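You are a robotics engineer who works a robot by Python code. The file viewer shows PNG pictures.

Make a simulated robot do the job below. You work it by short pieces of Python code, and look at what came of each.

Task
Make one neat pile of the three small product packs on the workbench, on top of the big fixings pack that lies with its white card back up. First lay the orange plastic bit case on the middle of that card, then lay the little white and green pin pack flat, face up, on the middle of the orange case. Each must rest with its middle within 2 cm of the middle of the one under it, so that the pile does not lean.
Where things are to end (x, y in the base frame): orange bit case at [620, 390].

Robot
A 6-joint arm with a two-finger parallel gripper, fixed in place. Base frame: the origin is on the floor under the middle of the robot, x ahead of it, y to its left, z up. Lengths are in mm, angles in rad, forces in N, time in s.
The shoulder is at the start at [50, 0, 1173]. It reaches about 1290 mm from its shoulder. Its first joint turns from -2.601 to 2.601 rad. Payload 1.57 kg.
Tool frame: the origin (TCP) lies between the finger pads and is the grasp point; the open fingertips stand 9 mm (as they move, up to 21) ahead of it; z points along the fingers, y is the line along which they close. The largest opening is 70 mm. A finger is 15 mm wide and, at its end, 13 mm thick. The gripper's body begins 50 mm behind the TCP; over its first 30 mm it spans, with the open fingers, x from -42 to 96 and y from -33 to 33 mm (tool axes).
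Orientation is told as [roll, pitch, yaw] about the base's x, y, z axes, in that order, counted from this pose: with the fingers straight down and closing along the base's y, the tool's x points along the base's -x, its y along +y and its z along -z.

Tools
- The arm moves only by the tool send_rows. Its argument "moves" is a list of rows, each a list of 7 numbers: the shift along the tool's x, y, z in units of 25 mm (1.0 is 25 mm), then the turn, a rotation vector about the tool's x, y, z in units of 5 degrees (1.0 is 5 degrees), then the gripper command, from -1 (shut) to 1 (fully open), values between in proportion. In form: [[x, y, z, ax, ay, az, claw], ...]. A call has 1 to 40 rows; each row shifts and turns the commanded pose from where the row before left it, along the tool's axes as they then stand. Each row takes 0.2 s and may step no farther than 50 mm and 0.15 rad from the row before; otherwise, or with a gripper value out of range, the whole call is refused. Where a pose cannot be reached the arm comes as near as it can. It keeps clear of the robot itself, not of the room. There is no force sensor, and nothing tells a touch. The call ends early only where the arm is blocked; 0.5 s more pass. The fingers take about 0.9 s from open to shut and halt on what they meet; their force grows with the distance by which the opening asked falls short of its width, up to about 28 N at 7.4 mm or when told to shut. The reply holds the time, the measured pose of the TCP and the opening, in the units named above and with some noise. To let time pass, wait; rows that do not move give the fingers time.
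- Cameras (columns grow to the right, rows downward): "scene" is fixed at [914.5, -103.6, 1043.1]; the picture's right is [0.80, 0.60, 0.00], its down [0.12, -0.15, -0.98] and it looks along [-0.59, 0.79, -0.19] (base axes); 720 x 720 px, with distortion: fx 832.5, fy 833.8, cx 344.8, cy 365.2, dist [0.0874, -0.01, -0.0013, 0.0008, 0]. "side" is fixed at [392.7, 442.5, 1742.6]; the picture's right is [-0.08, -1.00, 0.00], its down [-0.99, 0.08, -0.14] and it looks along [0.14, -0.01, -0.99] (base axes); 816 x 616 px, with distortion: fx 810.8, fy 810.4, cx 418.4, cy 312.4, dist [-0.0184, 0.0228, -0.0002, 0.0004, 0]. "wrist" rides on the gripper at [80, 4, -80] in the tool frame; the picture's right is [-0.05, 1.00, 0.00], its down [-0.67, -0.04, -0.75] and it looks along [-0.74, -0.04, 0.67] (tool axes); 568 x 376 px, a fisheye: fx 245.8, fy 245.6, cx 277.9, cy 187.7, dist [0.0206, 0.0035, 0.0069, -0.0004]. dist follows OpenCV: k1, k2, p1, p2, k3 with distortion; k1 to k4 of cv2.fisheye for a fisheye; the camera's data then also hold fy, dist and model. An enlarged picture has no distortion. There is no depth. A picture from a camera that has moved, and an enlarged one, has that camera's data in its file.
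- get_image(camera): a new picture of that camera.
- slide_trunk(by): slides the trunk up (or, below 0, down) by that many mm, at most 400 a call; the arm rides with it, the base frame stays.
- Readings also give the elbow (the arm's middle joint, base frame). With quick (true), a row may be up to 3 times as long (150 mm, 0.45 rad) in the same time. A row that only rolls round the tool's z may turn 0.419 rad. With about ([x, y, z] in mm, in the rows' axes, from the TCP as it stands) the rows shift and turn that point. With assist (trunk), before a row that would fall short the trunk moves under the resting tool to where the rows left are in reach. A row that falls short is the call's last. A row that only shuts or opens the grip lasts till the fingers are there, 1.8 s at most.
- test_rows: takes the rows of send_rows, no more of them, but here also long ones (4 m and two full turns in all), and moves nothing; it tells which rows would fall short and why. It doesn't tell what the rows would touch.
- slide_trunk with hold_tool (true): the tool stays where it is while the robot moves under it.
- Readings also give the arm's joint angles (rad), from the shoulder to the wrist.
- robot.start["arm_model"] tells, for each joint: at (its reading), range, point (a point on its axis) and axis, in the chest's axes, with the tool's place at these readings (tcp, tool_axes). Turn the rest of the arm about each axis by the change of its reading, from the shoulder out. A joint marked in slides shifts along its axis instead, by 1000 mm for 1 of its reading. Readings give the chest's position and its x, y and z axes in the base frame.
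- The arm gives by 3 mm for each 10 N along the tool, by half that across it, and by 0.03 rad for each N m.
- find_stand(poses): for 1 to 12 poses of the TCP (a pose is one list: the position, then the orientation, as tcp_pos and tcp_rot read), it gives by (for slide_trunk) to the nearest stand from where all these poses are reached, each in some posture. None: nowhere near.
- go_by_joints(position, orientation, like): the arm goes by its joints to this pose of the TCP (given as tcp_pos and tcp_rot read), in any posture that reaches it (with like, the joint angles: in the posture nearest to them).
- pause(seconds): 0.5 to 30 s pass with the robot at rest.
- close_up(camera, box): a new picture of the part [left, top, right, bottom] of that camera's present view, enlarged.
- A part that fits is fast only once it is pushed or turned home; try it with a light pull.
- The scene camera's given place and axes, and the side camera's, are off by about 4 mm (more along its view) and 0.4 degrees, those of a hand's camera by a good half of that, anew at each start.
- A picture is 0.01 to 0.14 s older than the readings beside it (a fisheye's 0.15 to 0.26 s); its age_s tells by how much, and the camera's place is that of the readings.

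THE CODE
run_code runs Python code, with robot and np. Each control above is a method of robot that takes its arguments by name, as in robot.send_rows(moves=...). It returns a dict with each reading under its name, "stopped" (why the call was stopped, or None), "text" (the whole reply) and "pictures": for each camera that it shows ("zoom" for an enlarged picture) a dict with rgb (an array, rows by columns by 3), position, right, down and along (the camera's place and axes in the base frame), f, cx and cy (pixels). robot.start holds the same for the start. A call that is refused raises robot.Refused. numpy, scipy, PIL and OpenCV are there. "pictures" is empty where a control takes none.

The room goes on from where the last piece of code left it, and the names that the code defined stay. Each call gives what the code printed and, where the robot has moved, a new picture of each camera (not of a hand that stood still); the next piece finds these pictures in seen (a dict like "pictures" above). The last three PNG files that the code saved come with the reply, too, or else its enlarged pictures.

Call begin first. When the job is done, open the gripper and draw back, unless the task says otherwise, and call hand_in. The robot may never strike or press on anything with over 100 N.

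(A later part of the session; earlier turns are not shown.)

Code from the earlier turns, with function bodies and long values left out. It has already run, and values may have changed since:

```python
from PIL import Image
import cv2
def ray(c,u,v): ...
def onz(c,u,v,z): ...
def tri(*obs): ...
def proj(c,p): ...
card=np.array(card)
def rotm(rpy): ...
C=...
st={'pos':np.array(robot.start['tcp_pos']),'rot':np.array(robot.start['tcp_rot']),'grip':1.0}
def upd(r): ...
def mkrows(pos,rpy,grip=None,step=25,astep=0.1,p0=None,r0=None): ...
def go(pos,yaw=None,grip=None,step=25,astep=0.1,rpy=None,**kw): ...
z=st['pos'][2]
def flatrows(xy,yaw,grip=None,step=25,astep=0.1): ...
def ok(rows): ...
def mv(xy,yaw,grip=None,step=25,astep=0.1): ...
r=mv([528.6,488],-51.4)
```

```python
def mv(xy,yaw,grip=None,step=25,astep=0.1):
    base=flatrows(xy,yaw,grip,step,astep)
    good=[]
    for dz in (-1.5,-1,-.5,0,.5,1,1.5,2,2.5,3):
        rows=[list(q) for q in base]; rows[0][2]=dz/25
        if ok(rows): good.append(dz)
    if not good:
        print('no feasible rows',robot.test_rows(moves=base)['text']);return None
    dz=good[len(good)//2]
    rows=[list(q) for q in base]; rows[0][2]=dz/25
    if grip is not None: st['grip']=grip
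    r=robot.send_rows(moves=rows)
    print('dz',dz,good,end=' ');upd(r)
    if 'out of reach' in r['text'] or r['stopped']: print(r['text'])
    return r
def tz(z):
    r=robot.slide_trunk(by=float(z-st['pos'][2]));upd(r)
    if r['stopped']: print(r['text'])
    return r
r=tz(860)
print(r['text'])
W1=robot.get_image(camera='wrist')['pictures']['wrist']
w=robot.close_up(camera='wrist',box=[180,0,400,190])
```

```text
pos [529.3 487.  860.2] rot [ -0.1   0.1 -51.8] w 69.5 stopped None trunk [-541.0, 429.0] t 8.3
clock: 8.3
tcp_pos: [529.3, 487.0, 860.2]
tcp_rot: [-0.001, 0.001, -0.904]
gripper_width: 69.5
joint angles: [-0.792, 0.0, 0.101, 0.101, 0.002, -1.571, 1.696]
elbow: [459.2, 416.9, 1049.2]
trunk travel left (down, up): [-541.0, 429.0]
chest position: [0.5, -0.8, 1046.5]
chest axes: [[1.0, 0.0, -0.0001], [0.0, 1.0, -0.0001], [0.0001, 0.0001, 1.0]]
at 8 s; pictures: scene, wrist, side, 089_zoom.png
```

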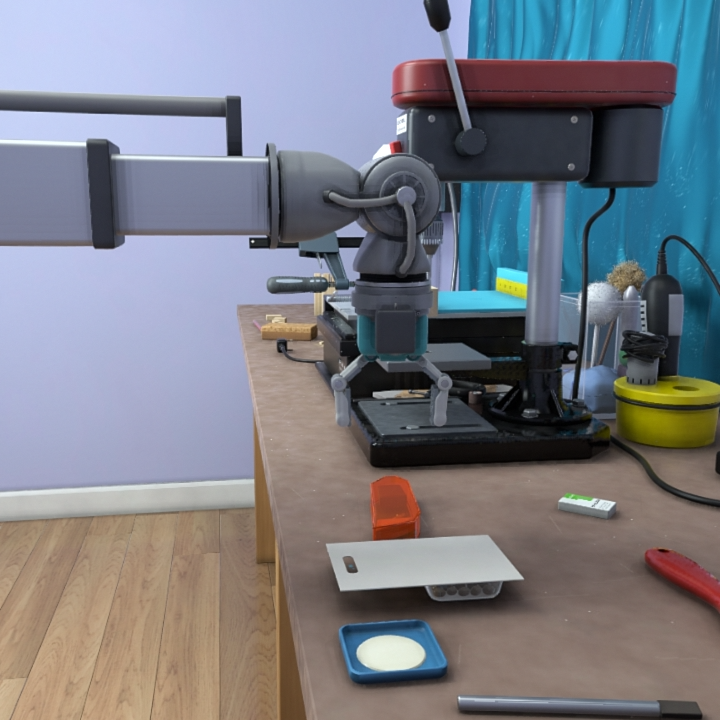

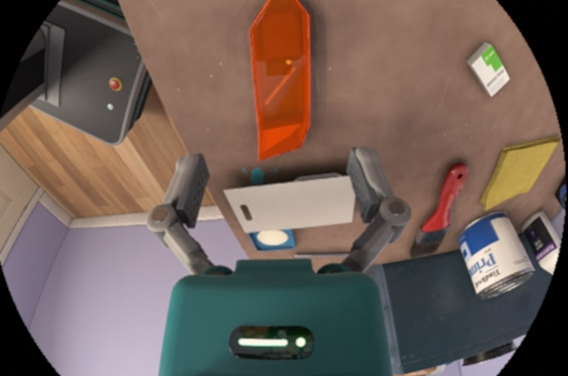

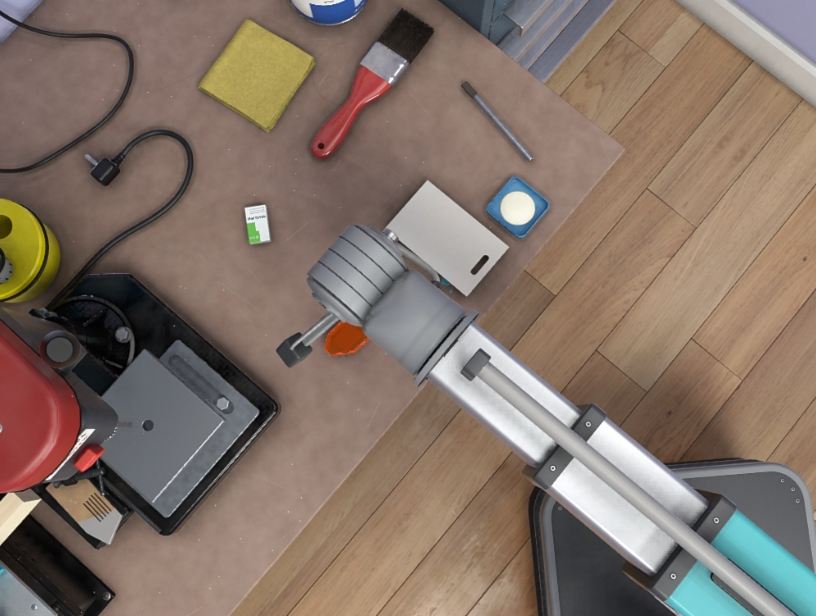

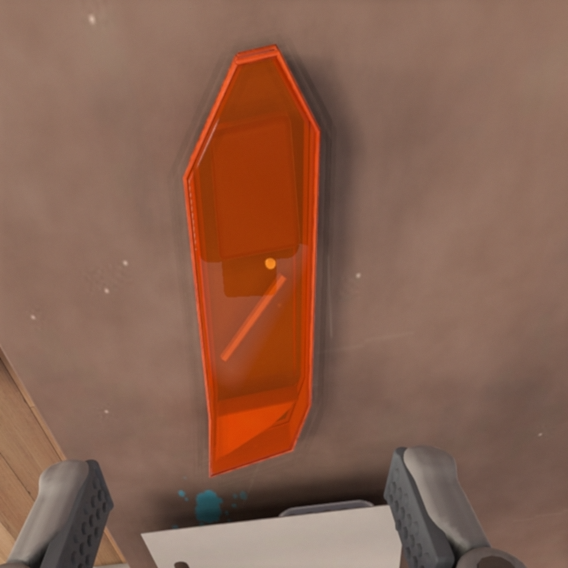

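```python
WZ=w['pictures']['zoom']
print({a:b for a,b in WZ.items() if a!='rgb'})
pts=[(293,449),(309,405),(319,129),(277,52),(237,60),(186,179),(209,412),(210,474)]
for (u,v),c in zip(pts,C): print(onz(WZ,u,v,783.7),c)
print(onz(WZ,141,533,786),card[2])
print([onz(WZ,u,v,785) for u,v in [(280,515),(372,505)]])
print([onz(WZ,u,v,763) for u,v in [(290,508),(364,501)]])
print('speck',onz(WZ,358,275,763.3))
zz=robot.close_up(camera='scene',box=[320,350,470,560])
ZZ=zz['pictures']['zoom']
Rm=rotm(st['rot'])
for s in (-1,1): print(proj(ZZ,st['pos']+Rm@np.array([0,s*35,9])))
```

```text
{'position': array([484.7, 552.7, 941. ]), 'right': array([0.8, 0.6, 0. ]), 'down': array([ 0.4, -0.5,  0.7]), 'along': array([ 0.4, -0.6, -0.7]), 'f': 474.6, 'cx': 247.3, 'cy': 528.1, 'age_s': 0.241}
[573.1 460.9 783.7] [571.8 455.4]
[564.5 481.  783.7] [563.5 476.3]
[512.8 545.1 783.7] [511.  539.7]
[495.4 550.  783.7] [493.7 544.9]
[488.5 543.5 783.7] [486.9 537.7]
[490.2 516.3 783.7] [488.1 510.8]
[534.7 456.2 783.7] [536.  448.5]
[552.  429.  783.7] [551.4 423.1]
[543.6 378.2 786. ] [543.4 371.2 785.7]
[array([592.6, 427.1, 785. ]), array([623.6, 457.2, 785. ])]
[array([608.8, 416.8, 763. ]), array([637.5, 443.4, 763. ])]
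speck [554.2 522.2 763.3]
[225.6 261.8]
[501.  260.2]
at 8 s; pictures: 091_zoom.png
```

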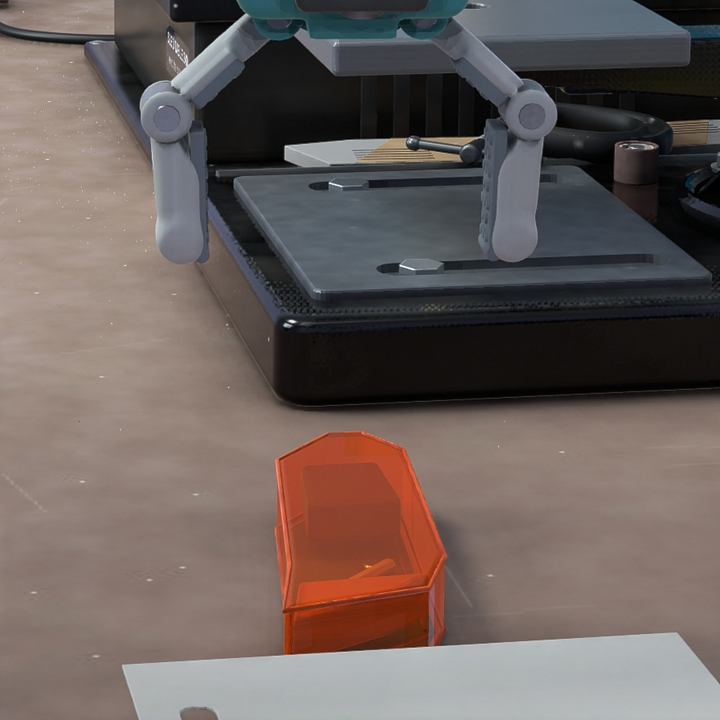

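```python
def grip(wd,n=3):
    g=float(np.clip(wd/35-1,-1,1)); st['grip']=g
    r=robot.send_rows(moves=[[0,0,0,0,0,0,g]]*n); upd(r); return r
ims=[]
for wd in (55,38,25):
    grip(wd)
    q=robot.close_up(camera='scene',box=[330,360,450,480])['pictures']['zoom']
    im=q['rgb'].copy()
    for k in (9,15,21):
        p=proj(q,st['pos']+[0,0,-k]); cv2.line(im,(200,int(round(p[1]))),(230,int(round(p[1]))),(255,0,0),1); cv2.line(im,(480,int(round(p[1]))),(510,int(round(p[1]))),(255,0,0),1)
        print(wd,k,p)
    ims.append(im[200:560,100:620])
Image.fromarray(np.vstack(ims)).save('tips.png')
grip(70)
```

```text
pos [529.3 487.  860.2] rot [ -0.1   0.1 -51.8] w 54.7 stopped None trunk [-541.0, 429.0] t 9.2
55 9 [395.5 395.8]
55 15 [395.1 435.6]
55 21 [394.6 475.4]
pos [529.3 487.1 860.2] rot [ -0.1   0.1 -51.8] w 37.5 stopped None trunk [-541.0, 429.0] t 10.4
38 9 [395.9 395.7]
38 15 [395.4 435.5]
38 21 [394.9 475.2]
pos [529.4 487.1 860.2] rot [ -0.1   0.1 -51.8] w 24.8 stopped None trunk [-541.0, 429.0] t 11.6
25 9 [396.5 395.8]
25 15 [396.  435.6]
25 21 [395.5 475.3]
pos [529.4 487.2 860.2] rot [ -0.1   0.1 -51.8] w 70.1 stopped None trunk [-541.0, 429.0] t 13.0
at 13 s; pictures: scene, wrist, side, tips.png
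```

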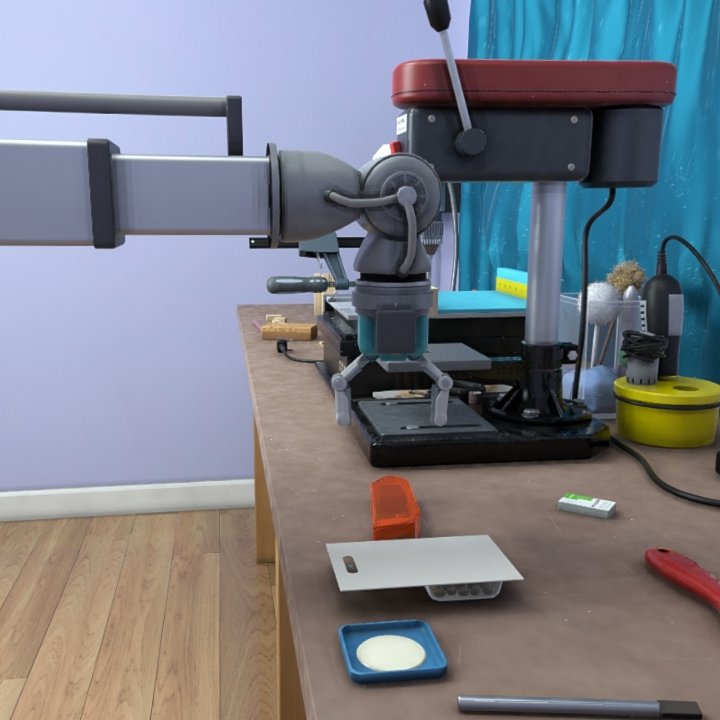

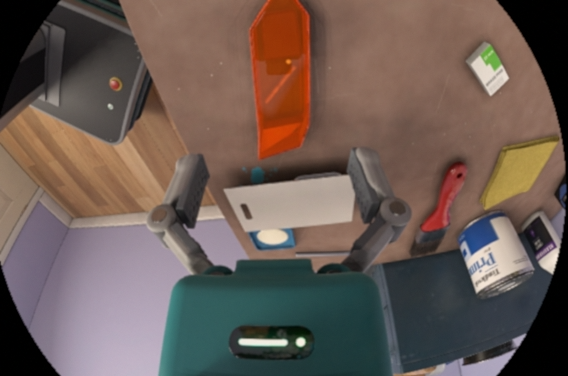

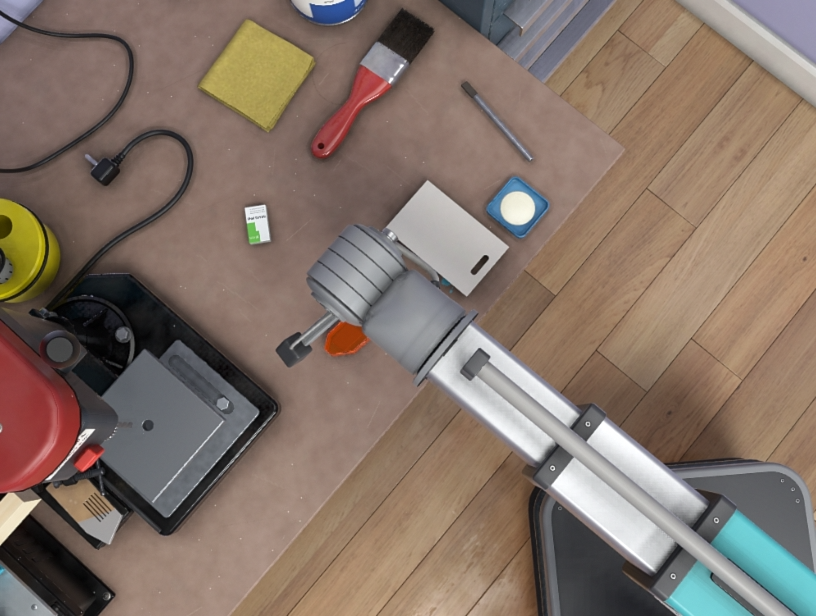

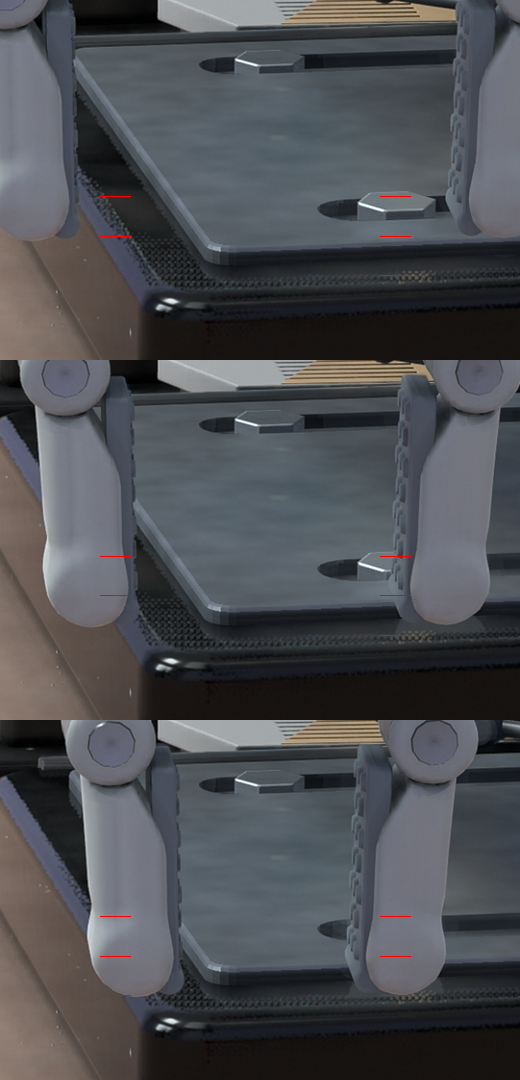

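```python
mv([530.3,493.6],-51.4)
tz(805)
q=robot.close_up(camera='scene',box=[330,430,460,560])
w=robot.close_up(camera='wrist',box=[150,20,410,260])
```

```text
dz 0.5 [-1.5, -1, -0.5, 0, 0.5, 1, 1.5, 2, 2.5] pos [531.3 493.4 859.1] rot [ -0.1   0.  -51.2] w 70.1 stopped None trunk [-541.0, 429.0] t 13.6
pos [531.  494.5 805.9] rot [  0.    0.1 -51.3] w 70.1 stopped None trunk [-487.0, 483.0] t 14.7
at 15 s; pictures: scene, wrist, side, 112_zoom.png, 113_zoom.png
```

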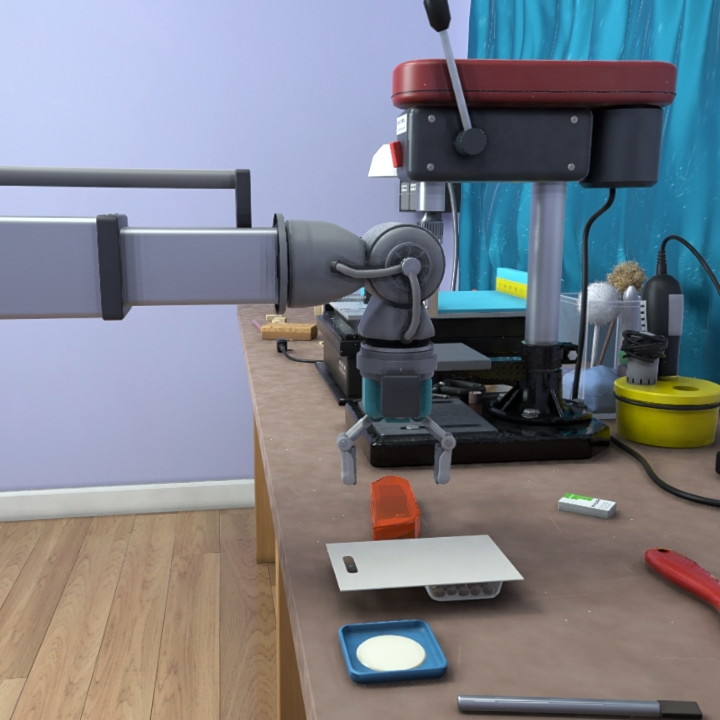

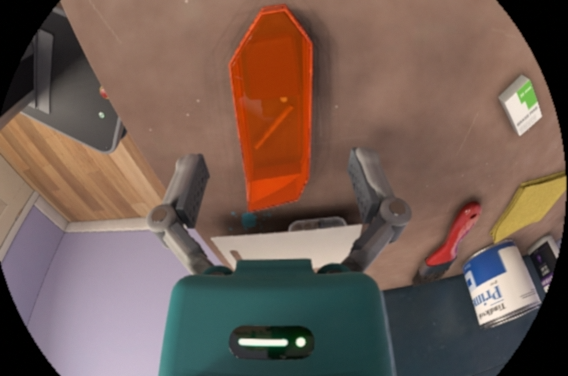

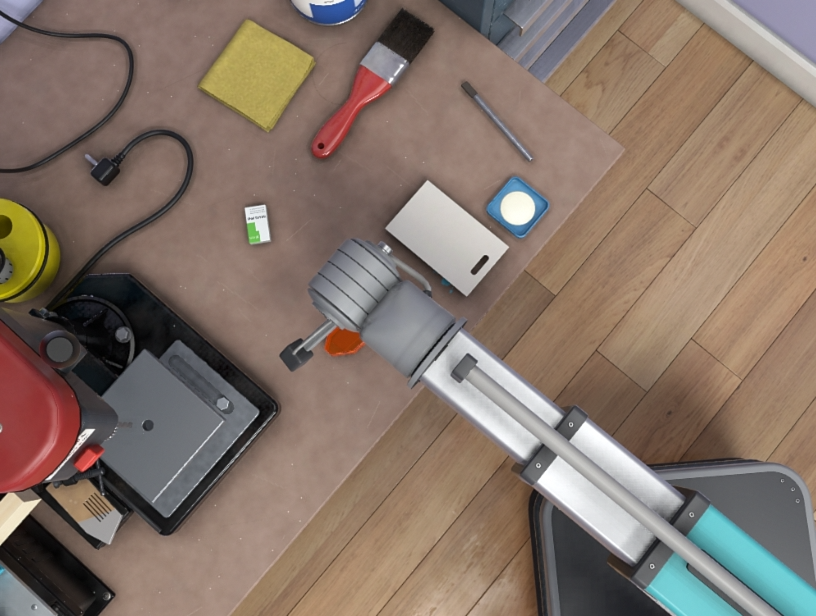

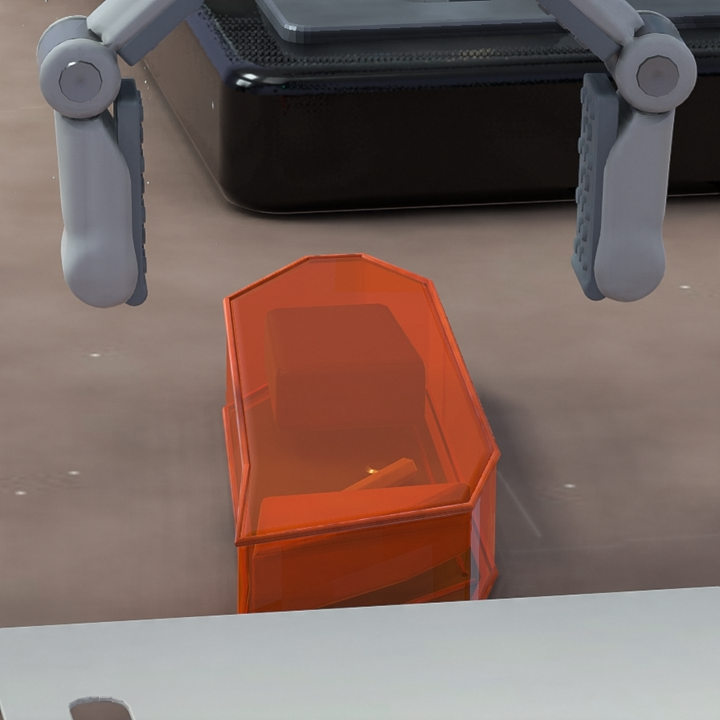

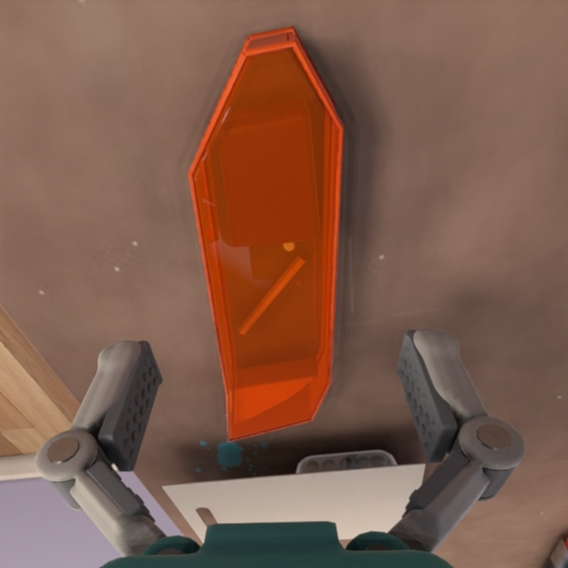

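```python
WZ2=w['pictures']['zoom']
pts2=[(312,421),(331,380),(343,125),(297,42),(244,53),(191,175),(226,390),(229,440)]
CW=[]
for a_,b_ in zip(pts,pts2):
    p,e=tri((WZ,*a_),(WZ2,*b_)); print(onz(WZ2,*b_,783.7),p,e); CW.append(onz(WZ2,*b_,783.7)[:2])
CW=np.array(CW);print(cv2.minAreaRect(CW.astype(np.float32)))
print(onz(WZ2,162,486,786))
bl=np.array([onz(WZ2,u,v,763.5) for u,v in [(305,456),(386,450)]]);print(bl,(bl[:,0]+bl[:,1])*.7071)
tz(786)
grip(48)
q=robot.close_up(camera='scene',box=[330,430,460,560])
```

```text
[570.  463.7 783.7] [578.  455.3 774.4] [0.4, 0.4]
[560.8 485.4 783.7] [572.9 473.6 767.4] [0.1, 0.1]
[512.1 545.  783.7] [513.1 544.8 780.6] [0.3, 0.3]
[496.  549.8 783.7] [495.3 550.2 789.1] [0.2, 0.2]
[488.8 542.7 783.7] [488.4 544.  792.1] [0.1, 0.1]
[490.4 517.3 783.7] [490.5 515.  778.2] [0.2, 0.2]
[533.5 459.4 783.7] [537.5 450.9 775. ] [0.1, 0.1]
[549.9 433.7 783.7] [556.5 420.8 773.2] [0.0, 0.0]
((529.2601928710938, 496.25146484375), (38.87957000732422, 125.86516571044922), 35.441871643066406)
[541.5 386.2 786. ]
[[602.3 420.  763.5]
 [632.7 448.7 763.5]] [722.9 764.6]
pos [531.2 493.7 785.4] rot [  0.    0.1 -51.3] w 70.1 stopped None trunk [-467.0, 503.0] t 15.5
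pos [531.2 493.6 785.9] rot [  0.    0.1 -51.3] w 48.0 stopped None trunk [-467.0, 503.0] t 16.6
at 17 s; pictures: scene, wrist, side, 117_zoom.png
```

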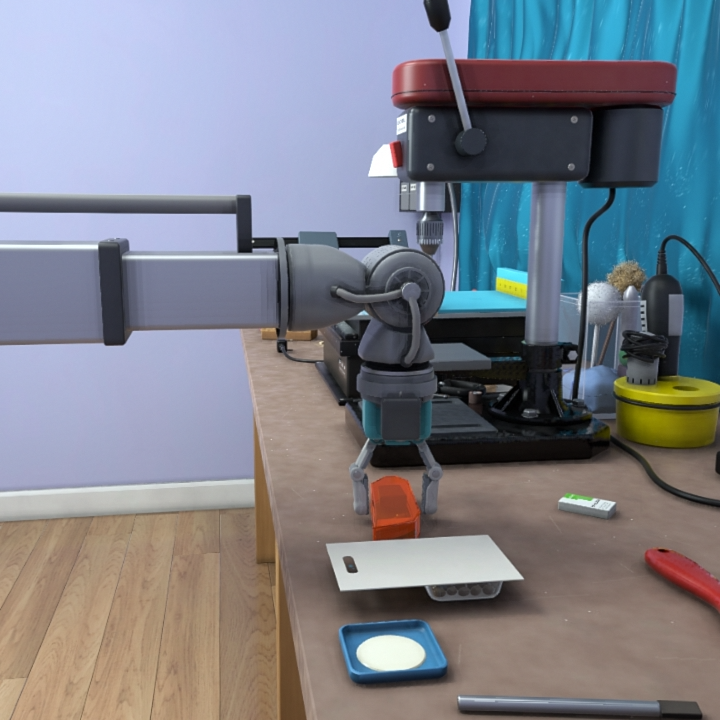

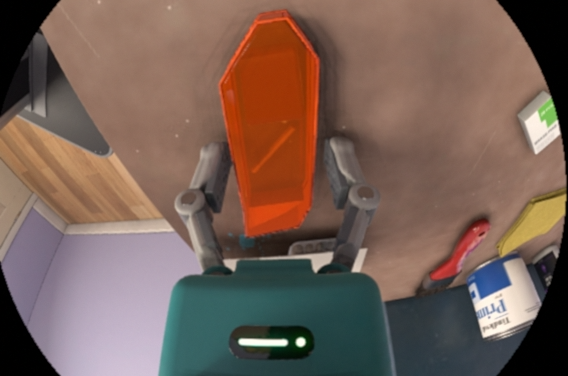

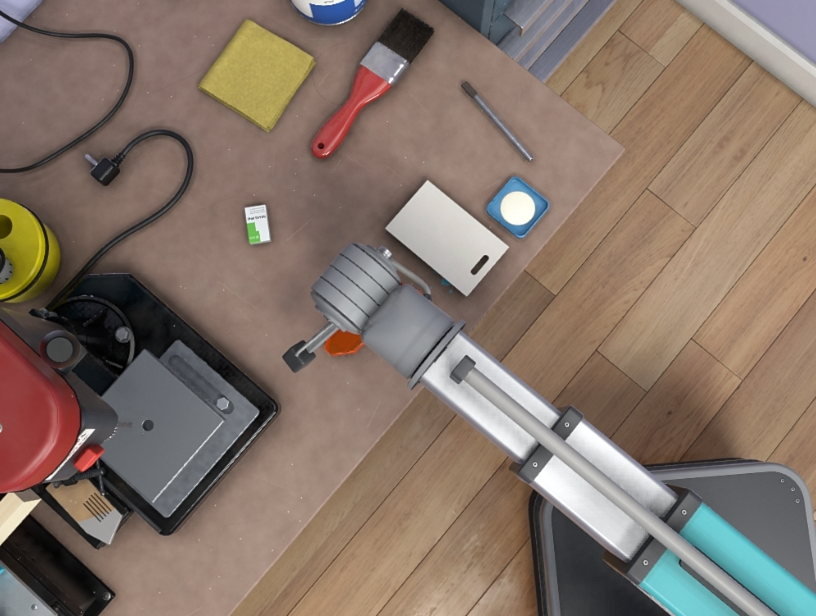

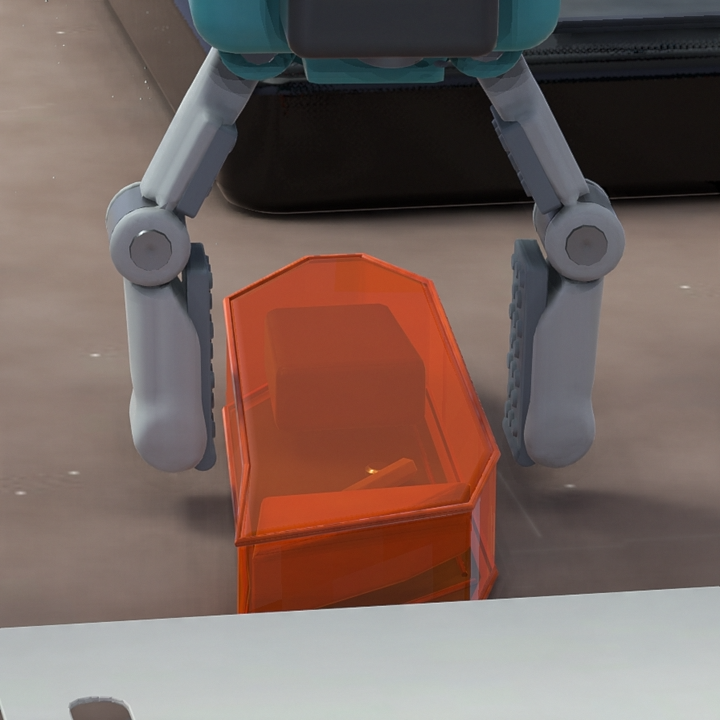

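```python
grip(41)
grip(32,4)
robot.pause(seconds=0.5)
qa=robot.close_up(camera='scene',box=[330,430,460,560])
zgrasp=st['pos'][2]; pgrasp=st['pos'].copy(); yawgrasp=np.degrees(st['rot'][2])
Wg=robot.get_image(camera='wrist')['pictures']['wrist']
tz(800)
upd(robot.pause(seconds=0.5))
qb=robot.close_up(camera='scene',box=[330,430,460,560])
```

```text
pos [531.2 493.7 785.9] rot [  0.    0.  -51.3] w 40.8 stopped None trunk [-467.0, 503.0] t 17.6
pos [531.6 494.1 785.7] rot [ -0.1   0.  -51.2] w 39.0 stopped None trunk [-467.0, 503.0] t 19.0
pos [530.2 494.1 801.3] rot [ -0.1   0.  -51.2] w 39.0 stopped None trunk [-481.0, 489.0] t 20.3
pos [530.3 494.  801. ] rot [ -0.1   0.  -51.2] w 39.0 stopped None trunk [-481.0, 489.0] t 20.8
at 21 s; pictures: scene, wrist, side, 122_zoom.png, 126_zoom.png
```

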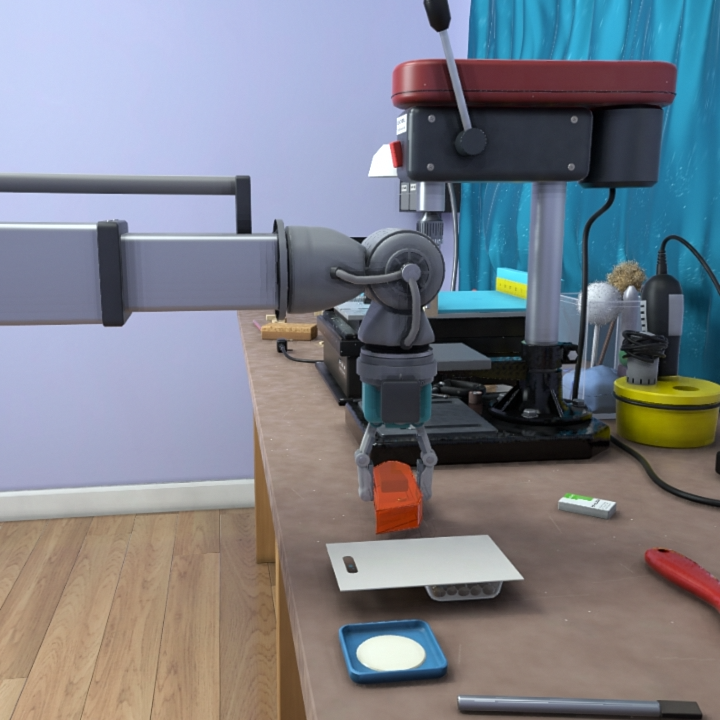

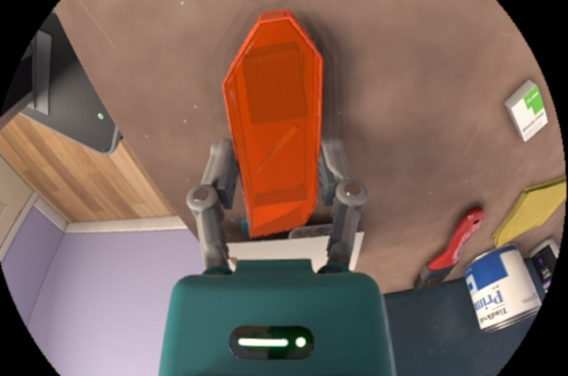

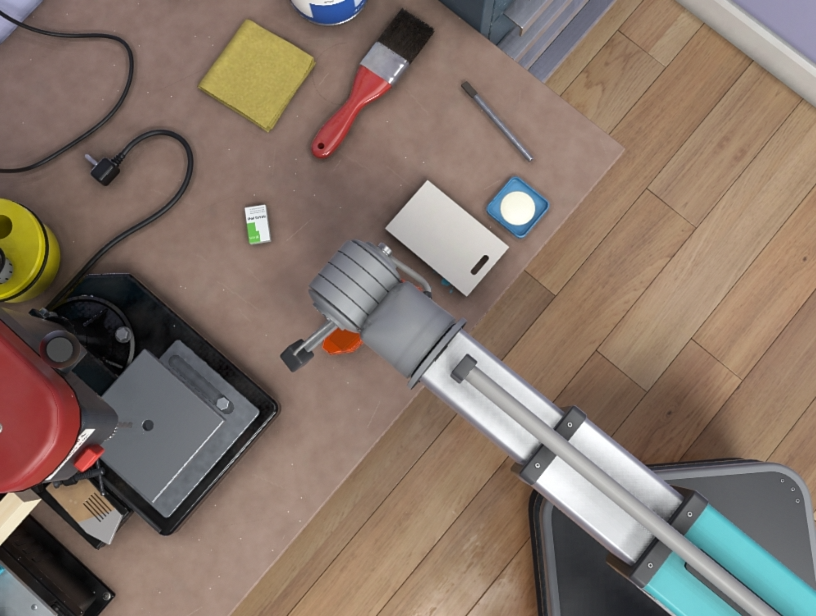

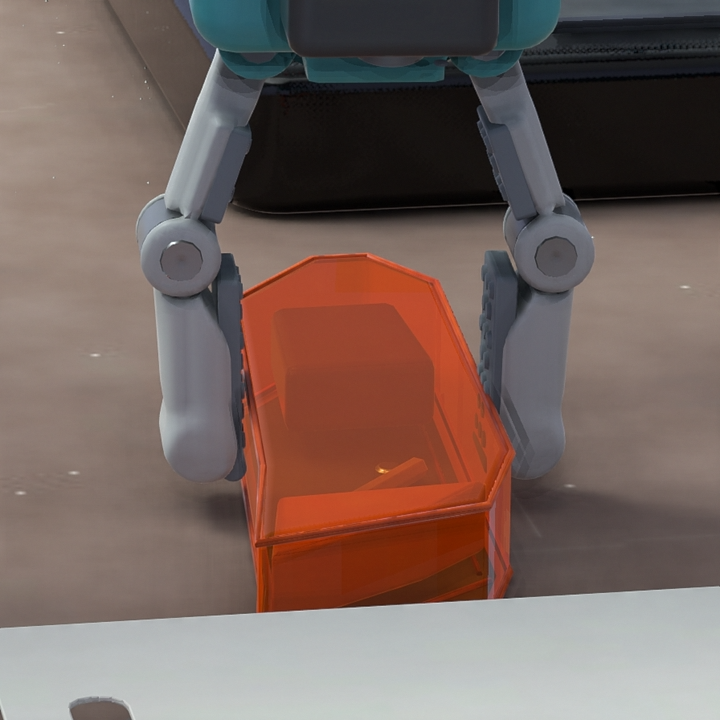

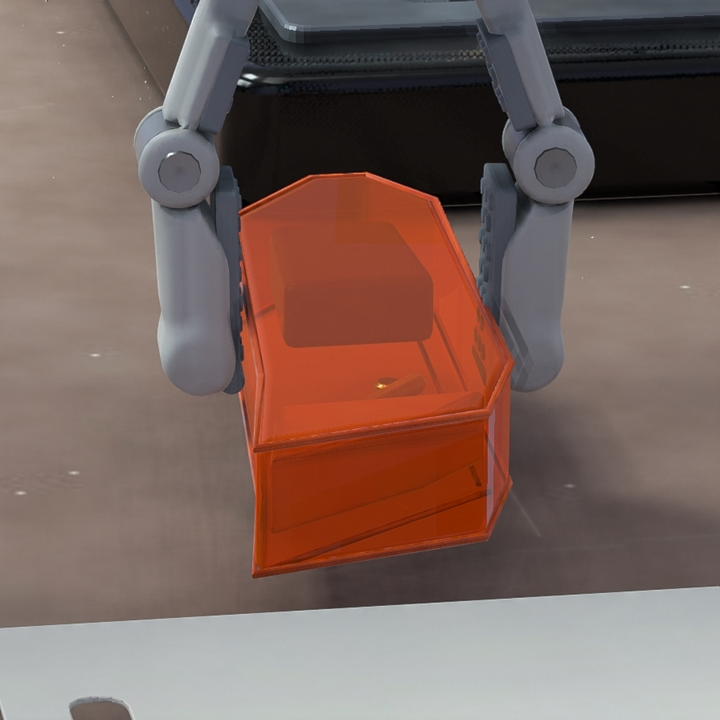

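```python
tz(845)
mv([623.5,399.2],45,step=15,astep=0.1)
upd(robot.pause(seconds=0.5))
qa=robot.close_up(camera='scene',box=[310,440,540,620])
wa=robot.close_up(camera='wrist',box=[130,0,430,280])
```

```text
pos [531.7 493.5 844.3] rot [ -0.1   0.  -51.2] w 39.0 stopped None trunk [-525.0, 445.0] t 21.9
dz 0.5 [-0.5, 0, 0.5, 1, 1.5] pos [620.9 400.5 844.7] rot [-0.2 -0.2 44.7] w 39.0 stopped None trunk [-525.0, 445.0] t 25.7
pos [620.8 400.5 844.7] rot [-0.2 -0.2 44.7] w 39.0 stopped None trunk [-525.0, 445.0] t 26.2
at 26 s; pictures: scene, wrist, side, 141_zoom.png, 142_zoom.png
```

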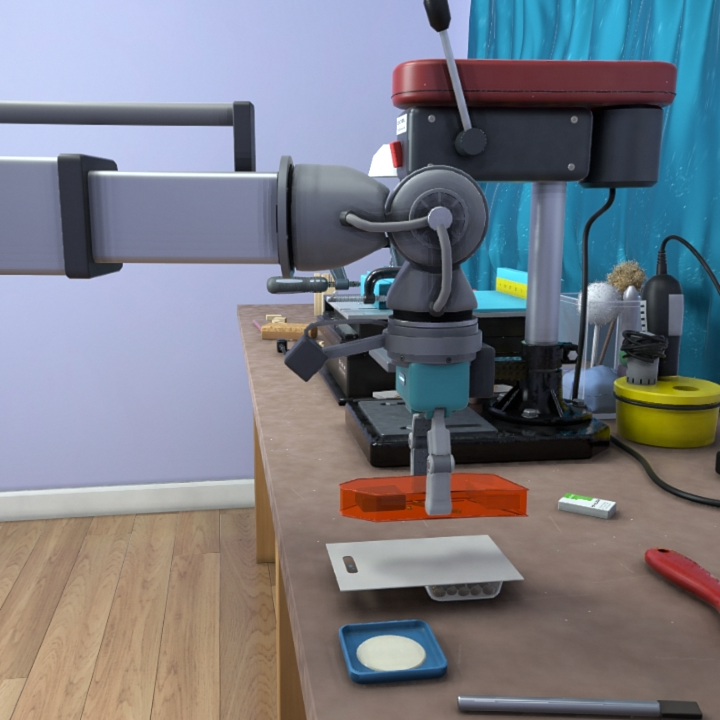

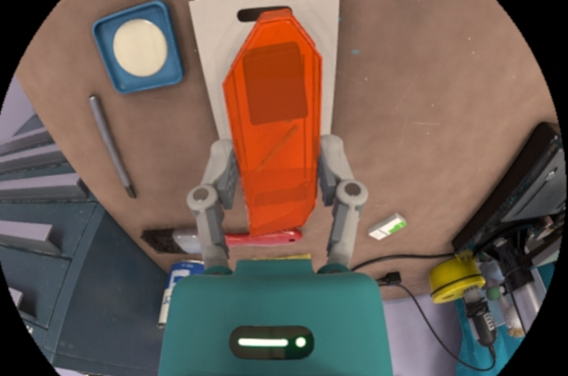

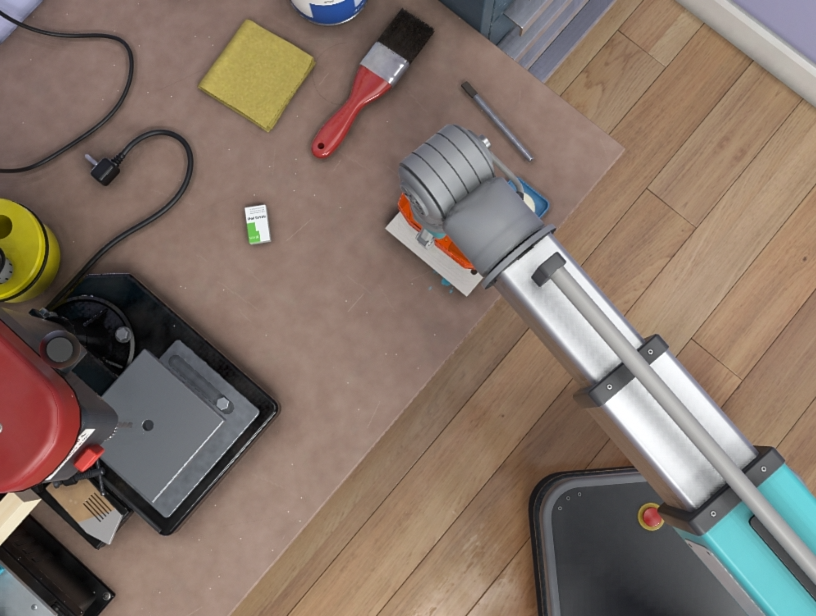

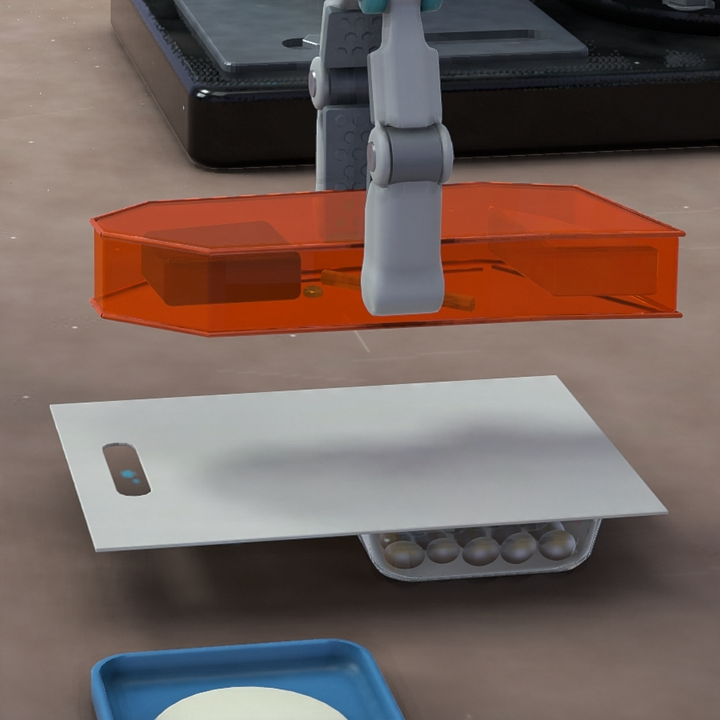

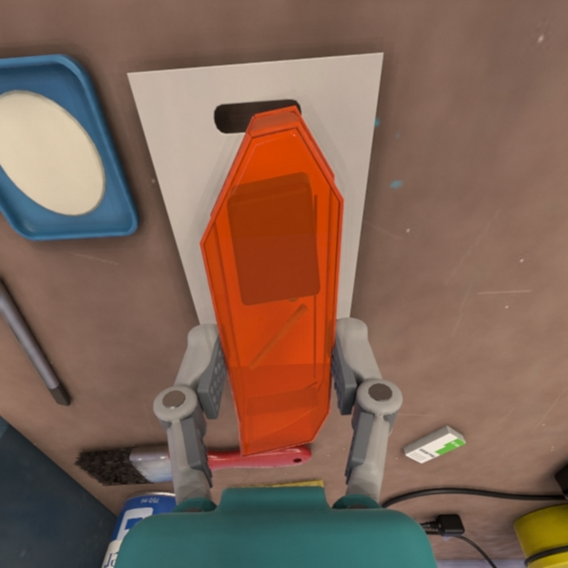

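```python
WA=wa['pictures']['zoom'];QA=qa['pictures']['zoom']
U=np.array([.7071,.7071]);V=np.array([-.7071,.7071])
c1,c2=onz(WA,128,73,786),onz(WA,383,53,786)
print(c1,c2,np.linalg.norm(c1-c2),np.degrees(np.arctan2(*(c2-c1)[1::-1])))
cen=(c1+c2)[:2]/2+64.4*U;print('card centre',cen,cen@U,cen@V)
ztop=st['pos'][2]-zgrasp+783.7
P=np.array([onz(WA,u,v,ztop)[:2] for u,v in [(313,441),(330,405),(343,200),(300,121),(247,133),(201,243),(237,410),(242,456)]])
print(P@U-cen@U,P@V-cen@V)
print('tcp',st['pos'][:2]@U-cen@U,st['pos'][:2]@V-cen@V)
# scene check: heights of bottom corners
for name,(u,v),i in [('end',(682,317),7),('near',(210,336),5)]:
    o,d=ray(QA,u,v); t=((P[i]-[1,5])-o[:2])@d[:2]/(d[:2]@d[:2]); print(name,o+t*d,P[i]-[1,5])
```

```text
[599.9 319.3 786. ] [545.6 374.1 786. ] 77.15584920295332 134.75121278548096
card centre [618.3 392.2] 714.5348538874209 -159.82769799976967
[ 56.4  30.4 -44.1 -58.7 -57.5 -36.3  31.6  68.1] [ 16.5  22.8  21.3  11.7   1.1 -13.4 -14.9 -18.1]
tcp 7.62637611257901 4.05356799976974
end [682.3 424.4 824.1] [678.2 422.6]
near [601.9 352.7 823.2] [601.1 352.1]
at 26 s; pictures: none, as the robot has not moved
```

```python
mv([625.0,400.0],45)
tz(813.5)
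upd(robot.pause(seconds=0.5))
qa=robot.close_up(camera='scene',box=[310,440,540,620])
qb=robot.close_up(camera='scene',box=[420,500,540,620])
wa=robot.close_up(camera='wrist',box=[130,0,430,280])
```

```text
dz 0.5 [-1.5, -1, -0.5, 0, 0.5, 1, 1.5, 2, 2.5] pos [626.6 398.6 844.4] rot [-0.2 -0.2 45.1] w 39.0 stopped None trunk [-525.0, 445.0] t 26.8
pos [625.3 400.  812.9] rot [-0.2 -0.2 45.1] w 39.0 stopped None trunk [-494.0, 476.0] t 27.8
pos [625.3 400.  813. ] rot [-0.2 -0.2 45.1] w 39.0 stopped None trunk [-494.0, 476.0] t 28.3
at 28 s; pictures: scene, wrist, side, 157_zoom.png, 158_zoom.png, 159_zoom.png
```

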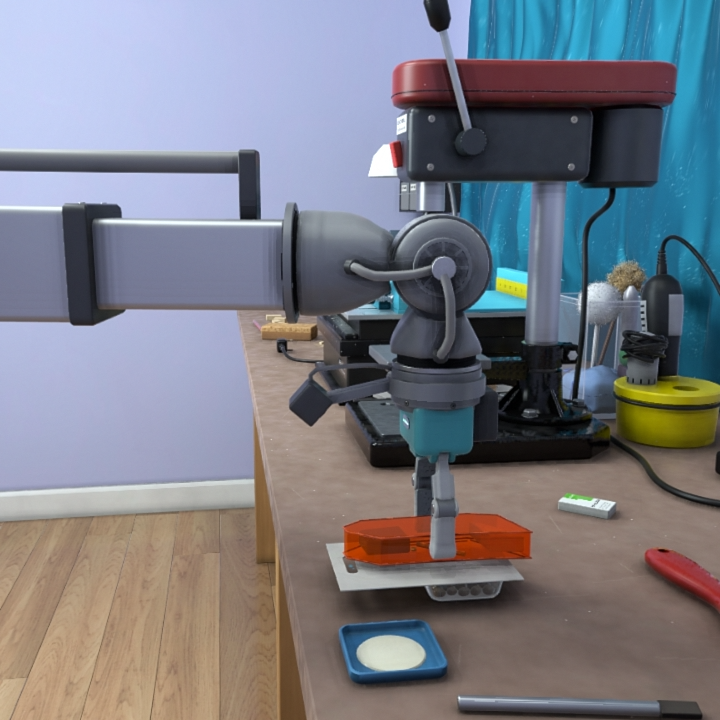

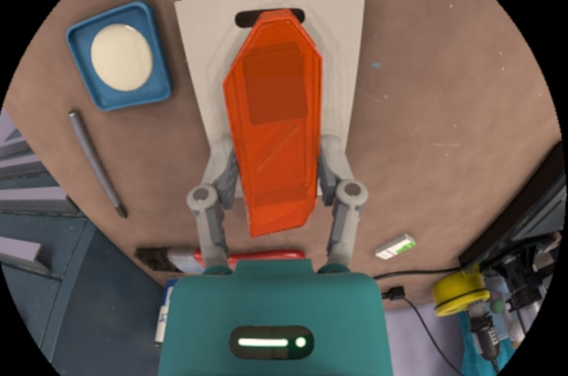

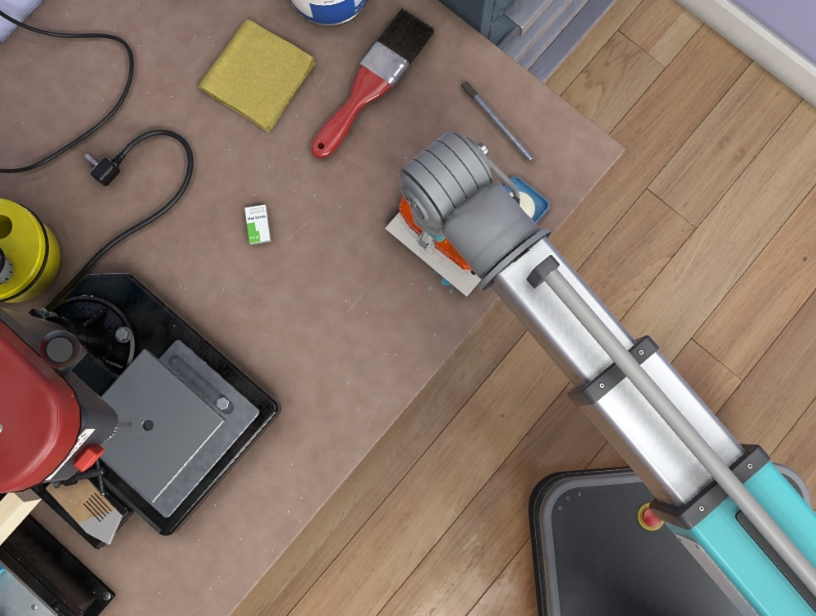

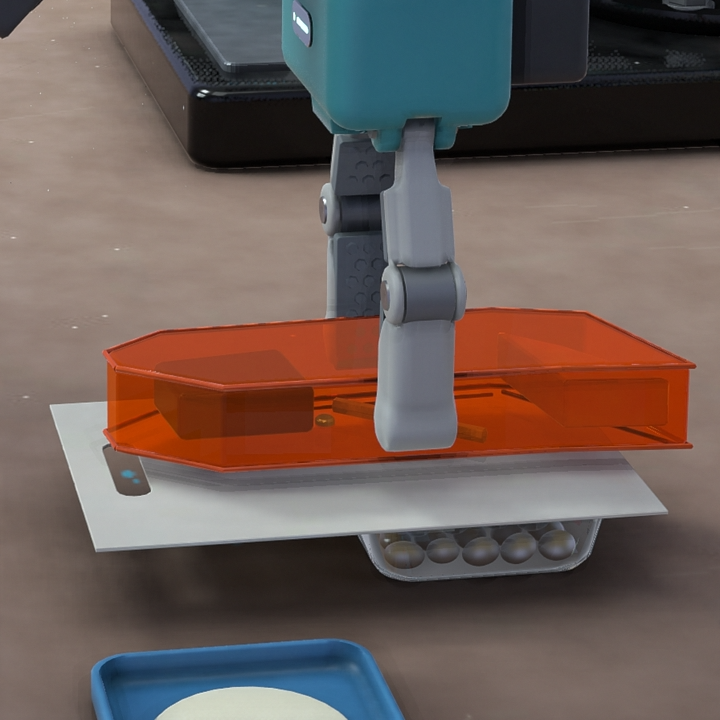

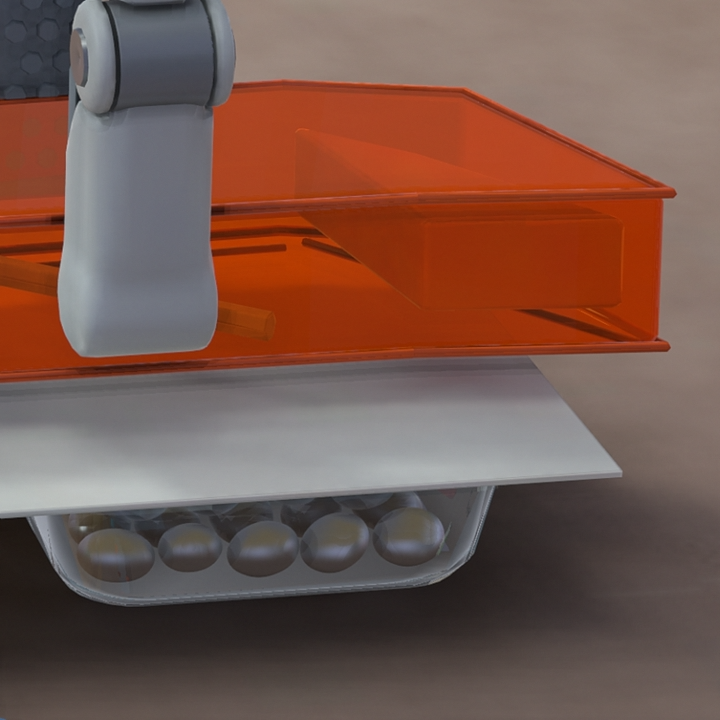

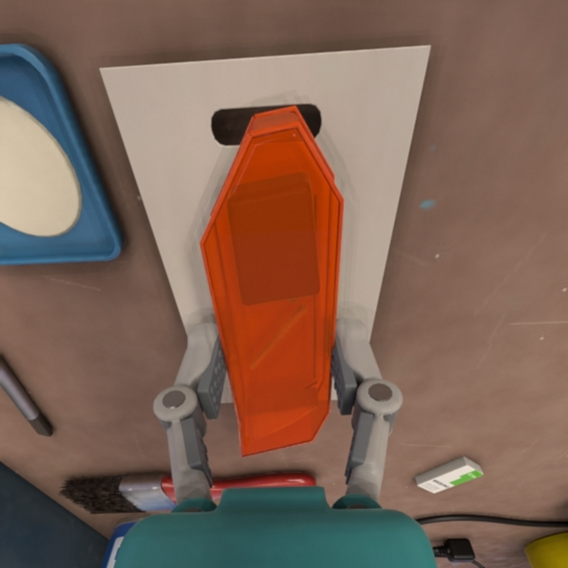

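```python
WA=wa['pictures']['zoom'];QA=qa['pictures']['zoom']
c1,c2=onz(WA,100,68,786),onz(WA,431,45,786)
print(c1,c2,np.linalg.norm(c1-c2))
cenW=(c1+c2)[:2]/2+64.4*U;print('card centre',cenW)
ztop=st['pos'][2]-zgrasp+783.7
P=np.array([onz(WA,u,v,ztop)[:2] for u,v in [(313,441),(330,405),(343,200),(300,121),(247,133),(201,243),(237,410),(242,456)]])
print(P@U-cenW@U,P@V-cenW@V)
cs=np.array([onz(QA,u,v,786)[:2] for u,v in [(50,405),(96,550),(668,513)]]);cenS=(cs[0]+cs[2])/2;print('scene card centre',cenS)
PS=np.array([onz(QA,u,v,ztop)[:2] for u,v in [(585,311),(487,308),(163,330),(108,348),(104,355),(222,387),(555,369),(697,366)]])
print(PS@U-cenS@U,PS@V-cenS@V)
m=cv2.moments(PS.astype(np.float32));cc=np.array([m['m10'],m['m01']])/m['m00'];print('centroid',(cc-cenS)@U,(cc-cenS)@V)
for name,(u,v),i in [('end',(693,447),7),('near',(222,472),5)]:
    o,d=ray(QA,u,v); t=(PS[i]-o[:2])@d[:2]/(d[:2]@d[:2]); print(name,o+t*d)
```

```text
[601.7 317.9 786. ] [547.7 372.2 786. ] 76.58806096758134
card centre [620.2 390.6]
[ 59.9  33.6 -41.6 -56.3 -54.9 -33.5  35.   72. ] [ 13.5  19.6  17.5   7.6  -3.  -17.4 -18.3 -21.3]
scene card centre [616.4 387.2]
[ 63.6  40.7 -39.4 -53.9 -55.4 -31.8  45.3  78. ] [ 18.9  24.3  21.5  12.2   8.2 -14.2 -14.9 -17.8]
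centroid 12.777248065091165 3.741234975081178
end [684.1 429.7 791.2]
near [604.1 354.7 790.6]
at 28 s; pictures: none, as the robot has not moved
```

```python
mv([623.9,398.4],45)
tz(809)
upd(robot.pause(seconds=0.5))
qa=robot.close_up(camera='scene',box=[310,440,540,620])
qb=robot.close_up(camera='scene',box=[420,500,540,620])
```

```text
dz 1 [-1.5, -1, -0.5, 0, 0.5, 1, 1.5, 2, 2.5, 3] pos [623.9 398.8 813.9] rot [-0.2 -0.2 45.1] w 39.0 stopped None trunk [-494.0, 476.0] t 29.0
pos [624.2 399.1 807.9] rot [-0.2 -0.2 45.1] w 39.0 stopped None trunk [-489.0, 481.0] t 29.6
pos [624.2 399.1 808.1] rot [-0.2 -0.2 45.1] w 39.0 stopped None trunk [-489.0, 481.0] t 30.1
at 30 s; pictures: scene, wrist, side, 174_zoom.png, 175_zoom.png
```

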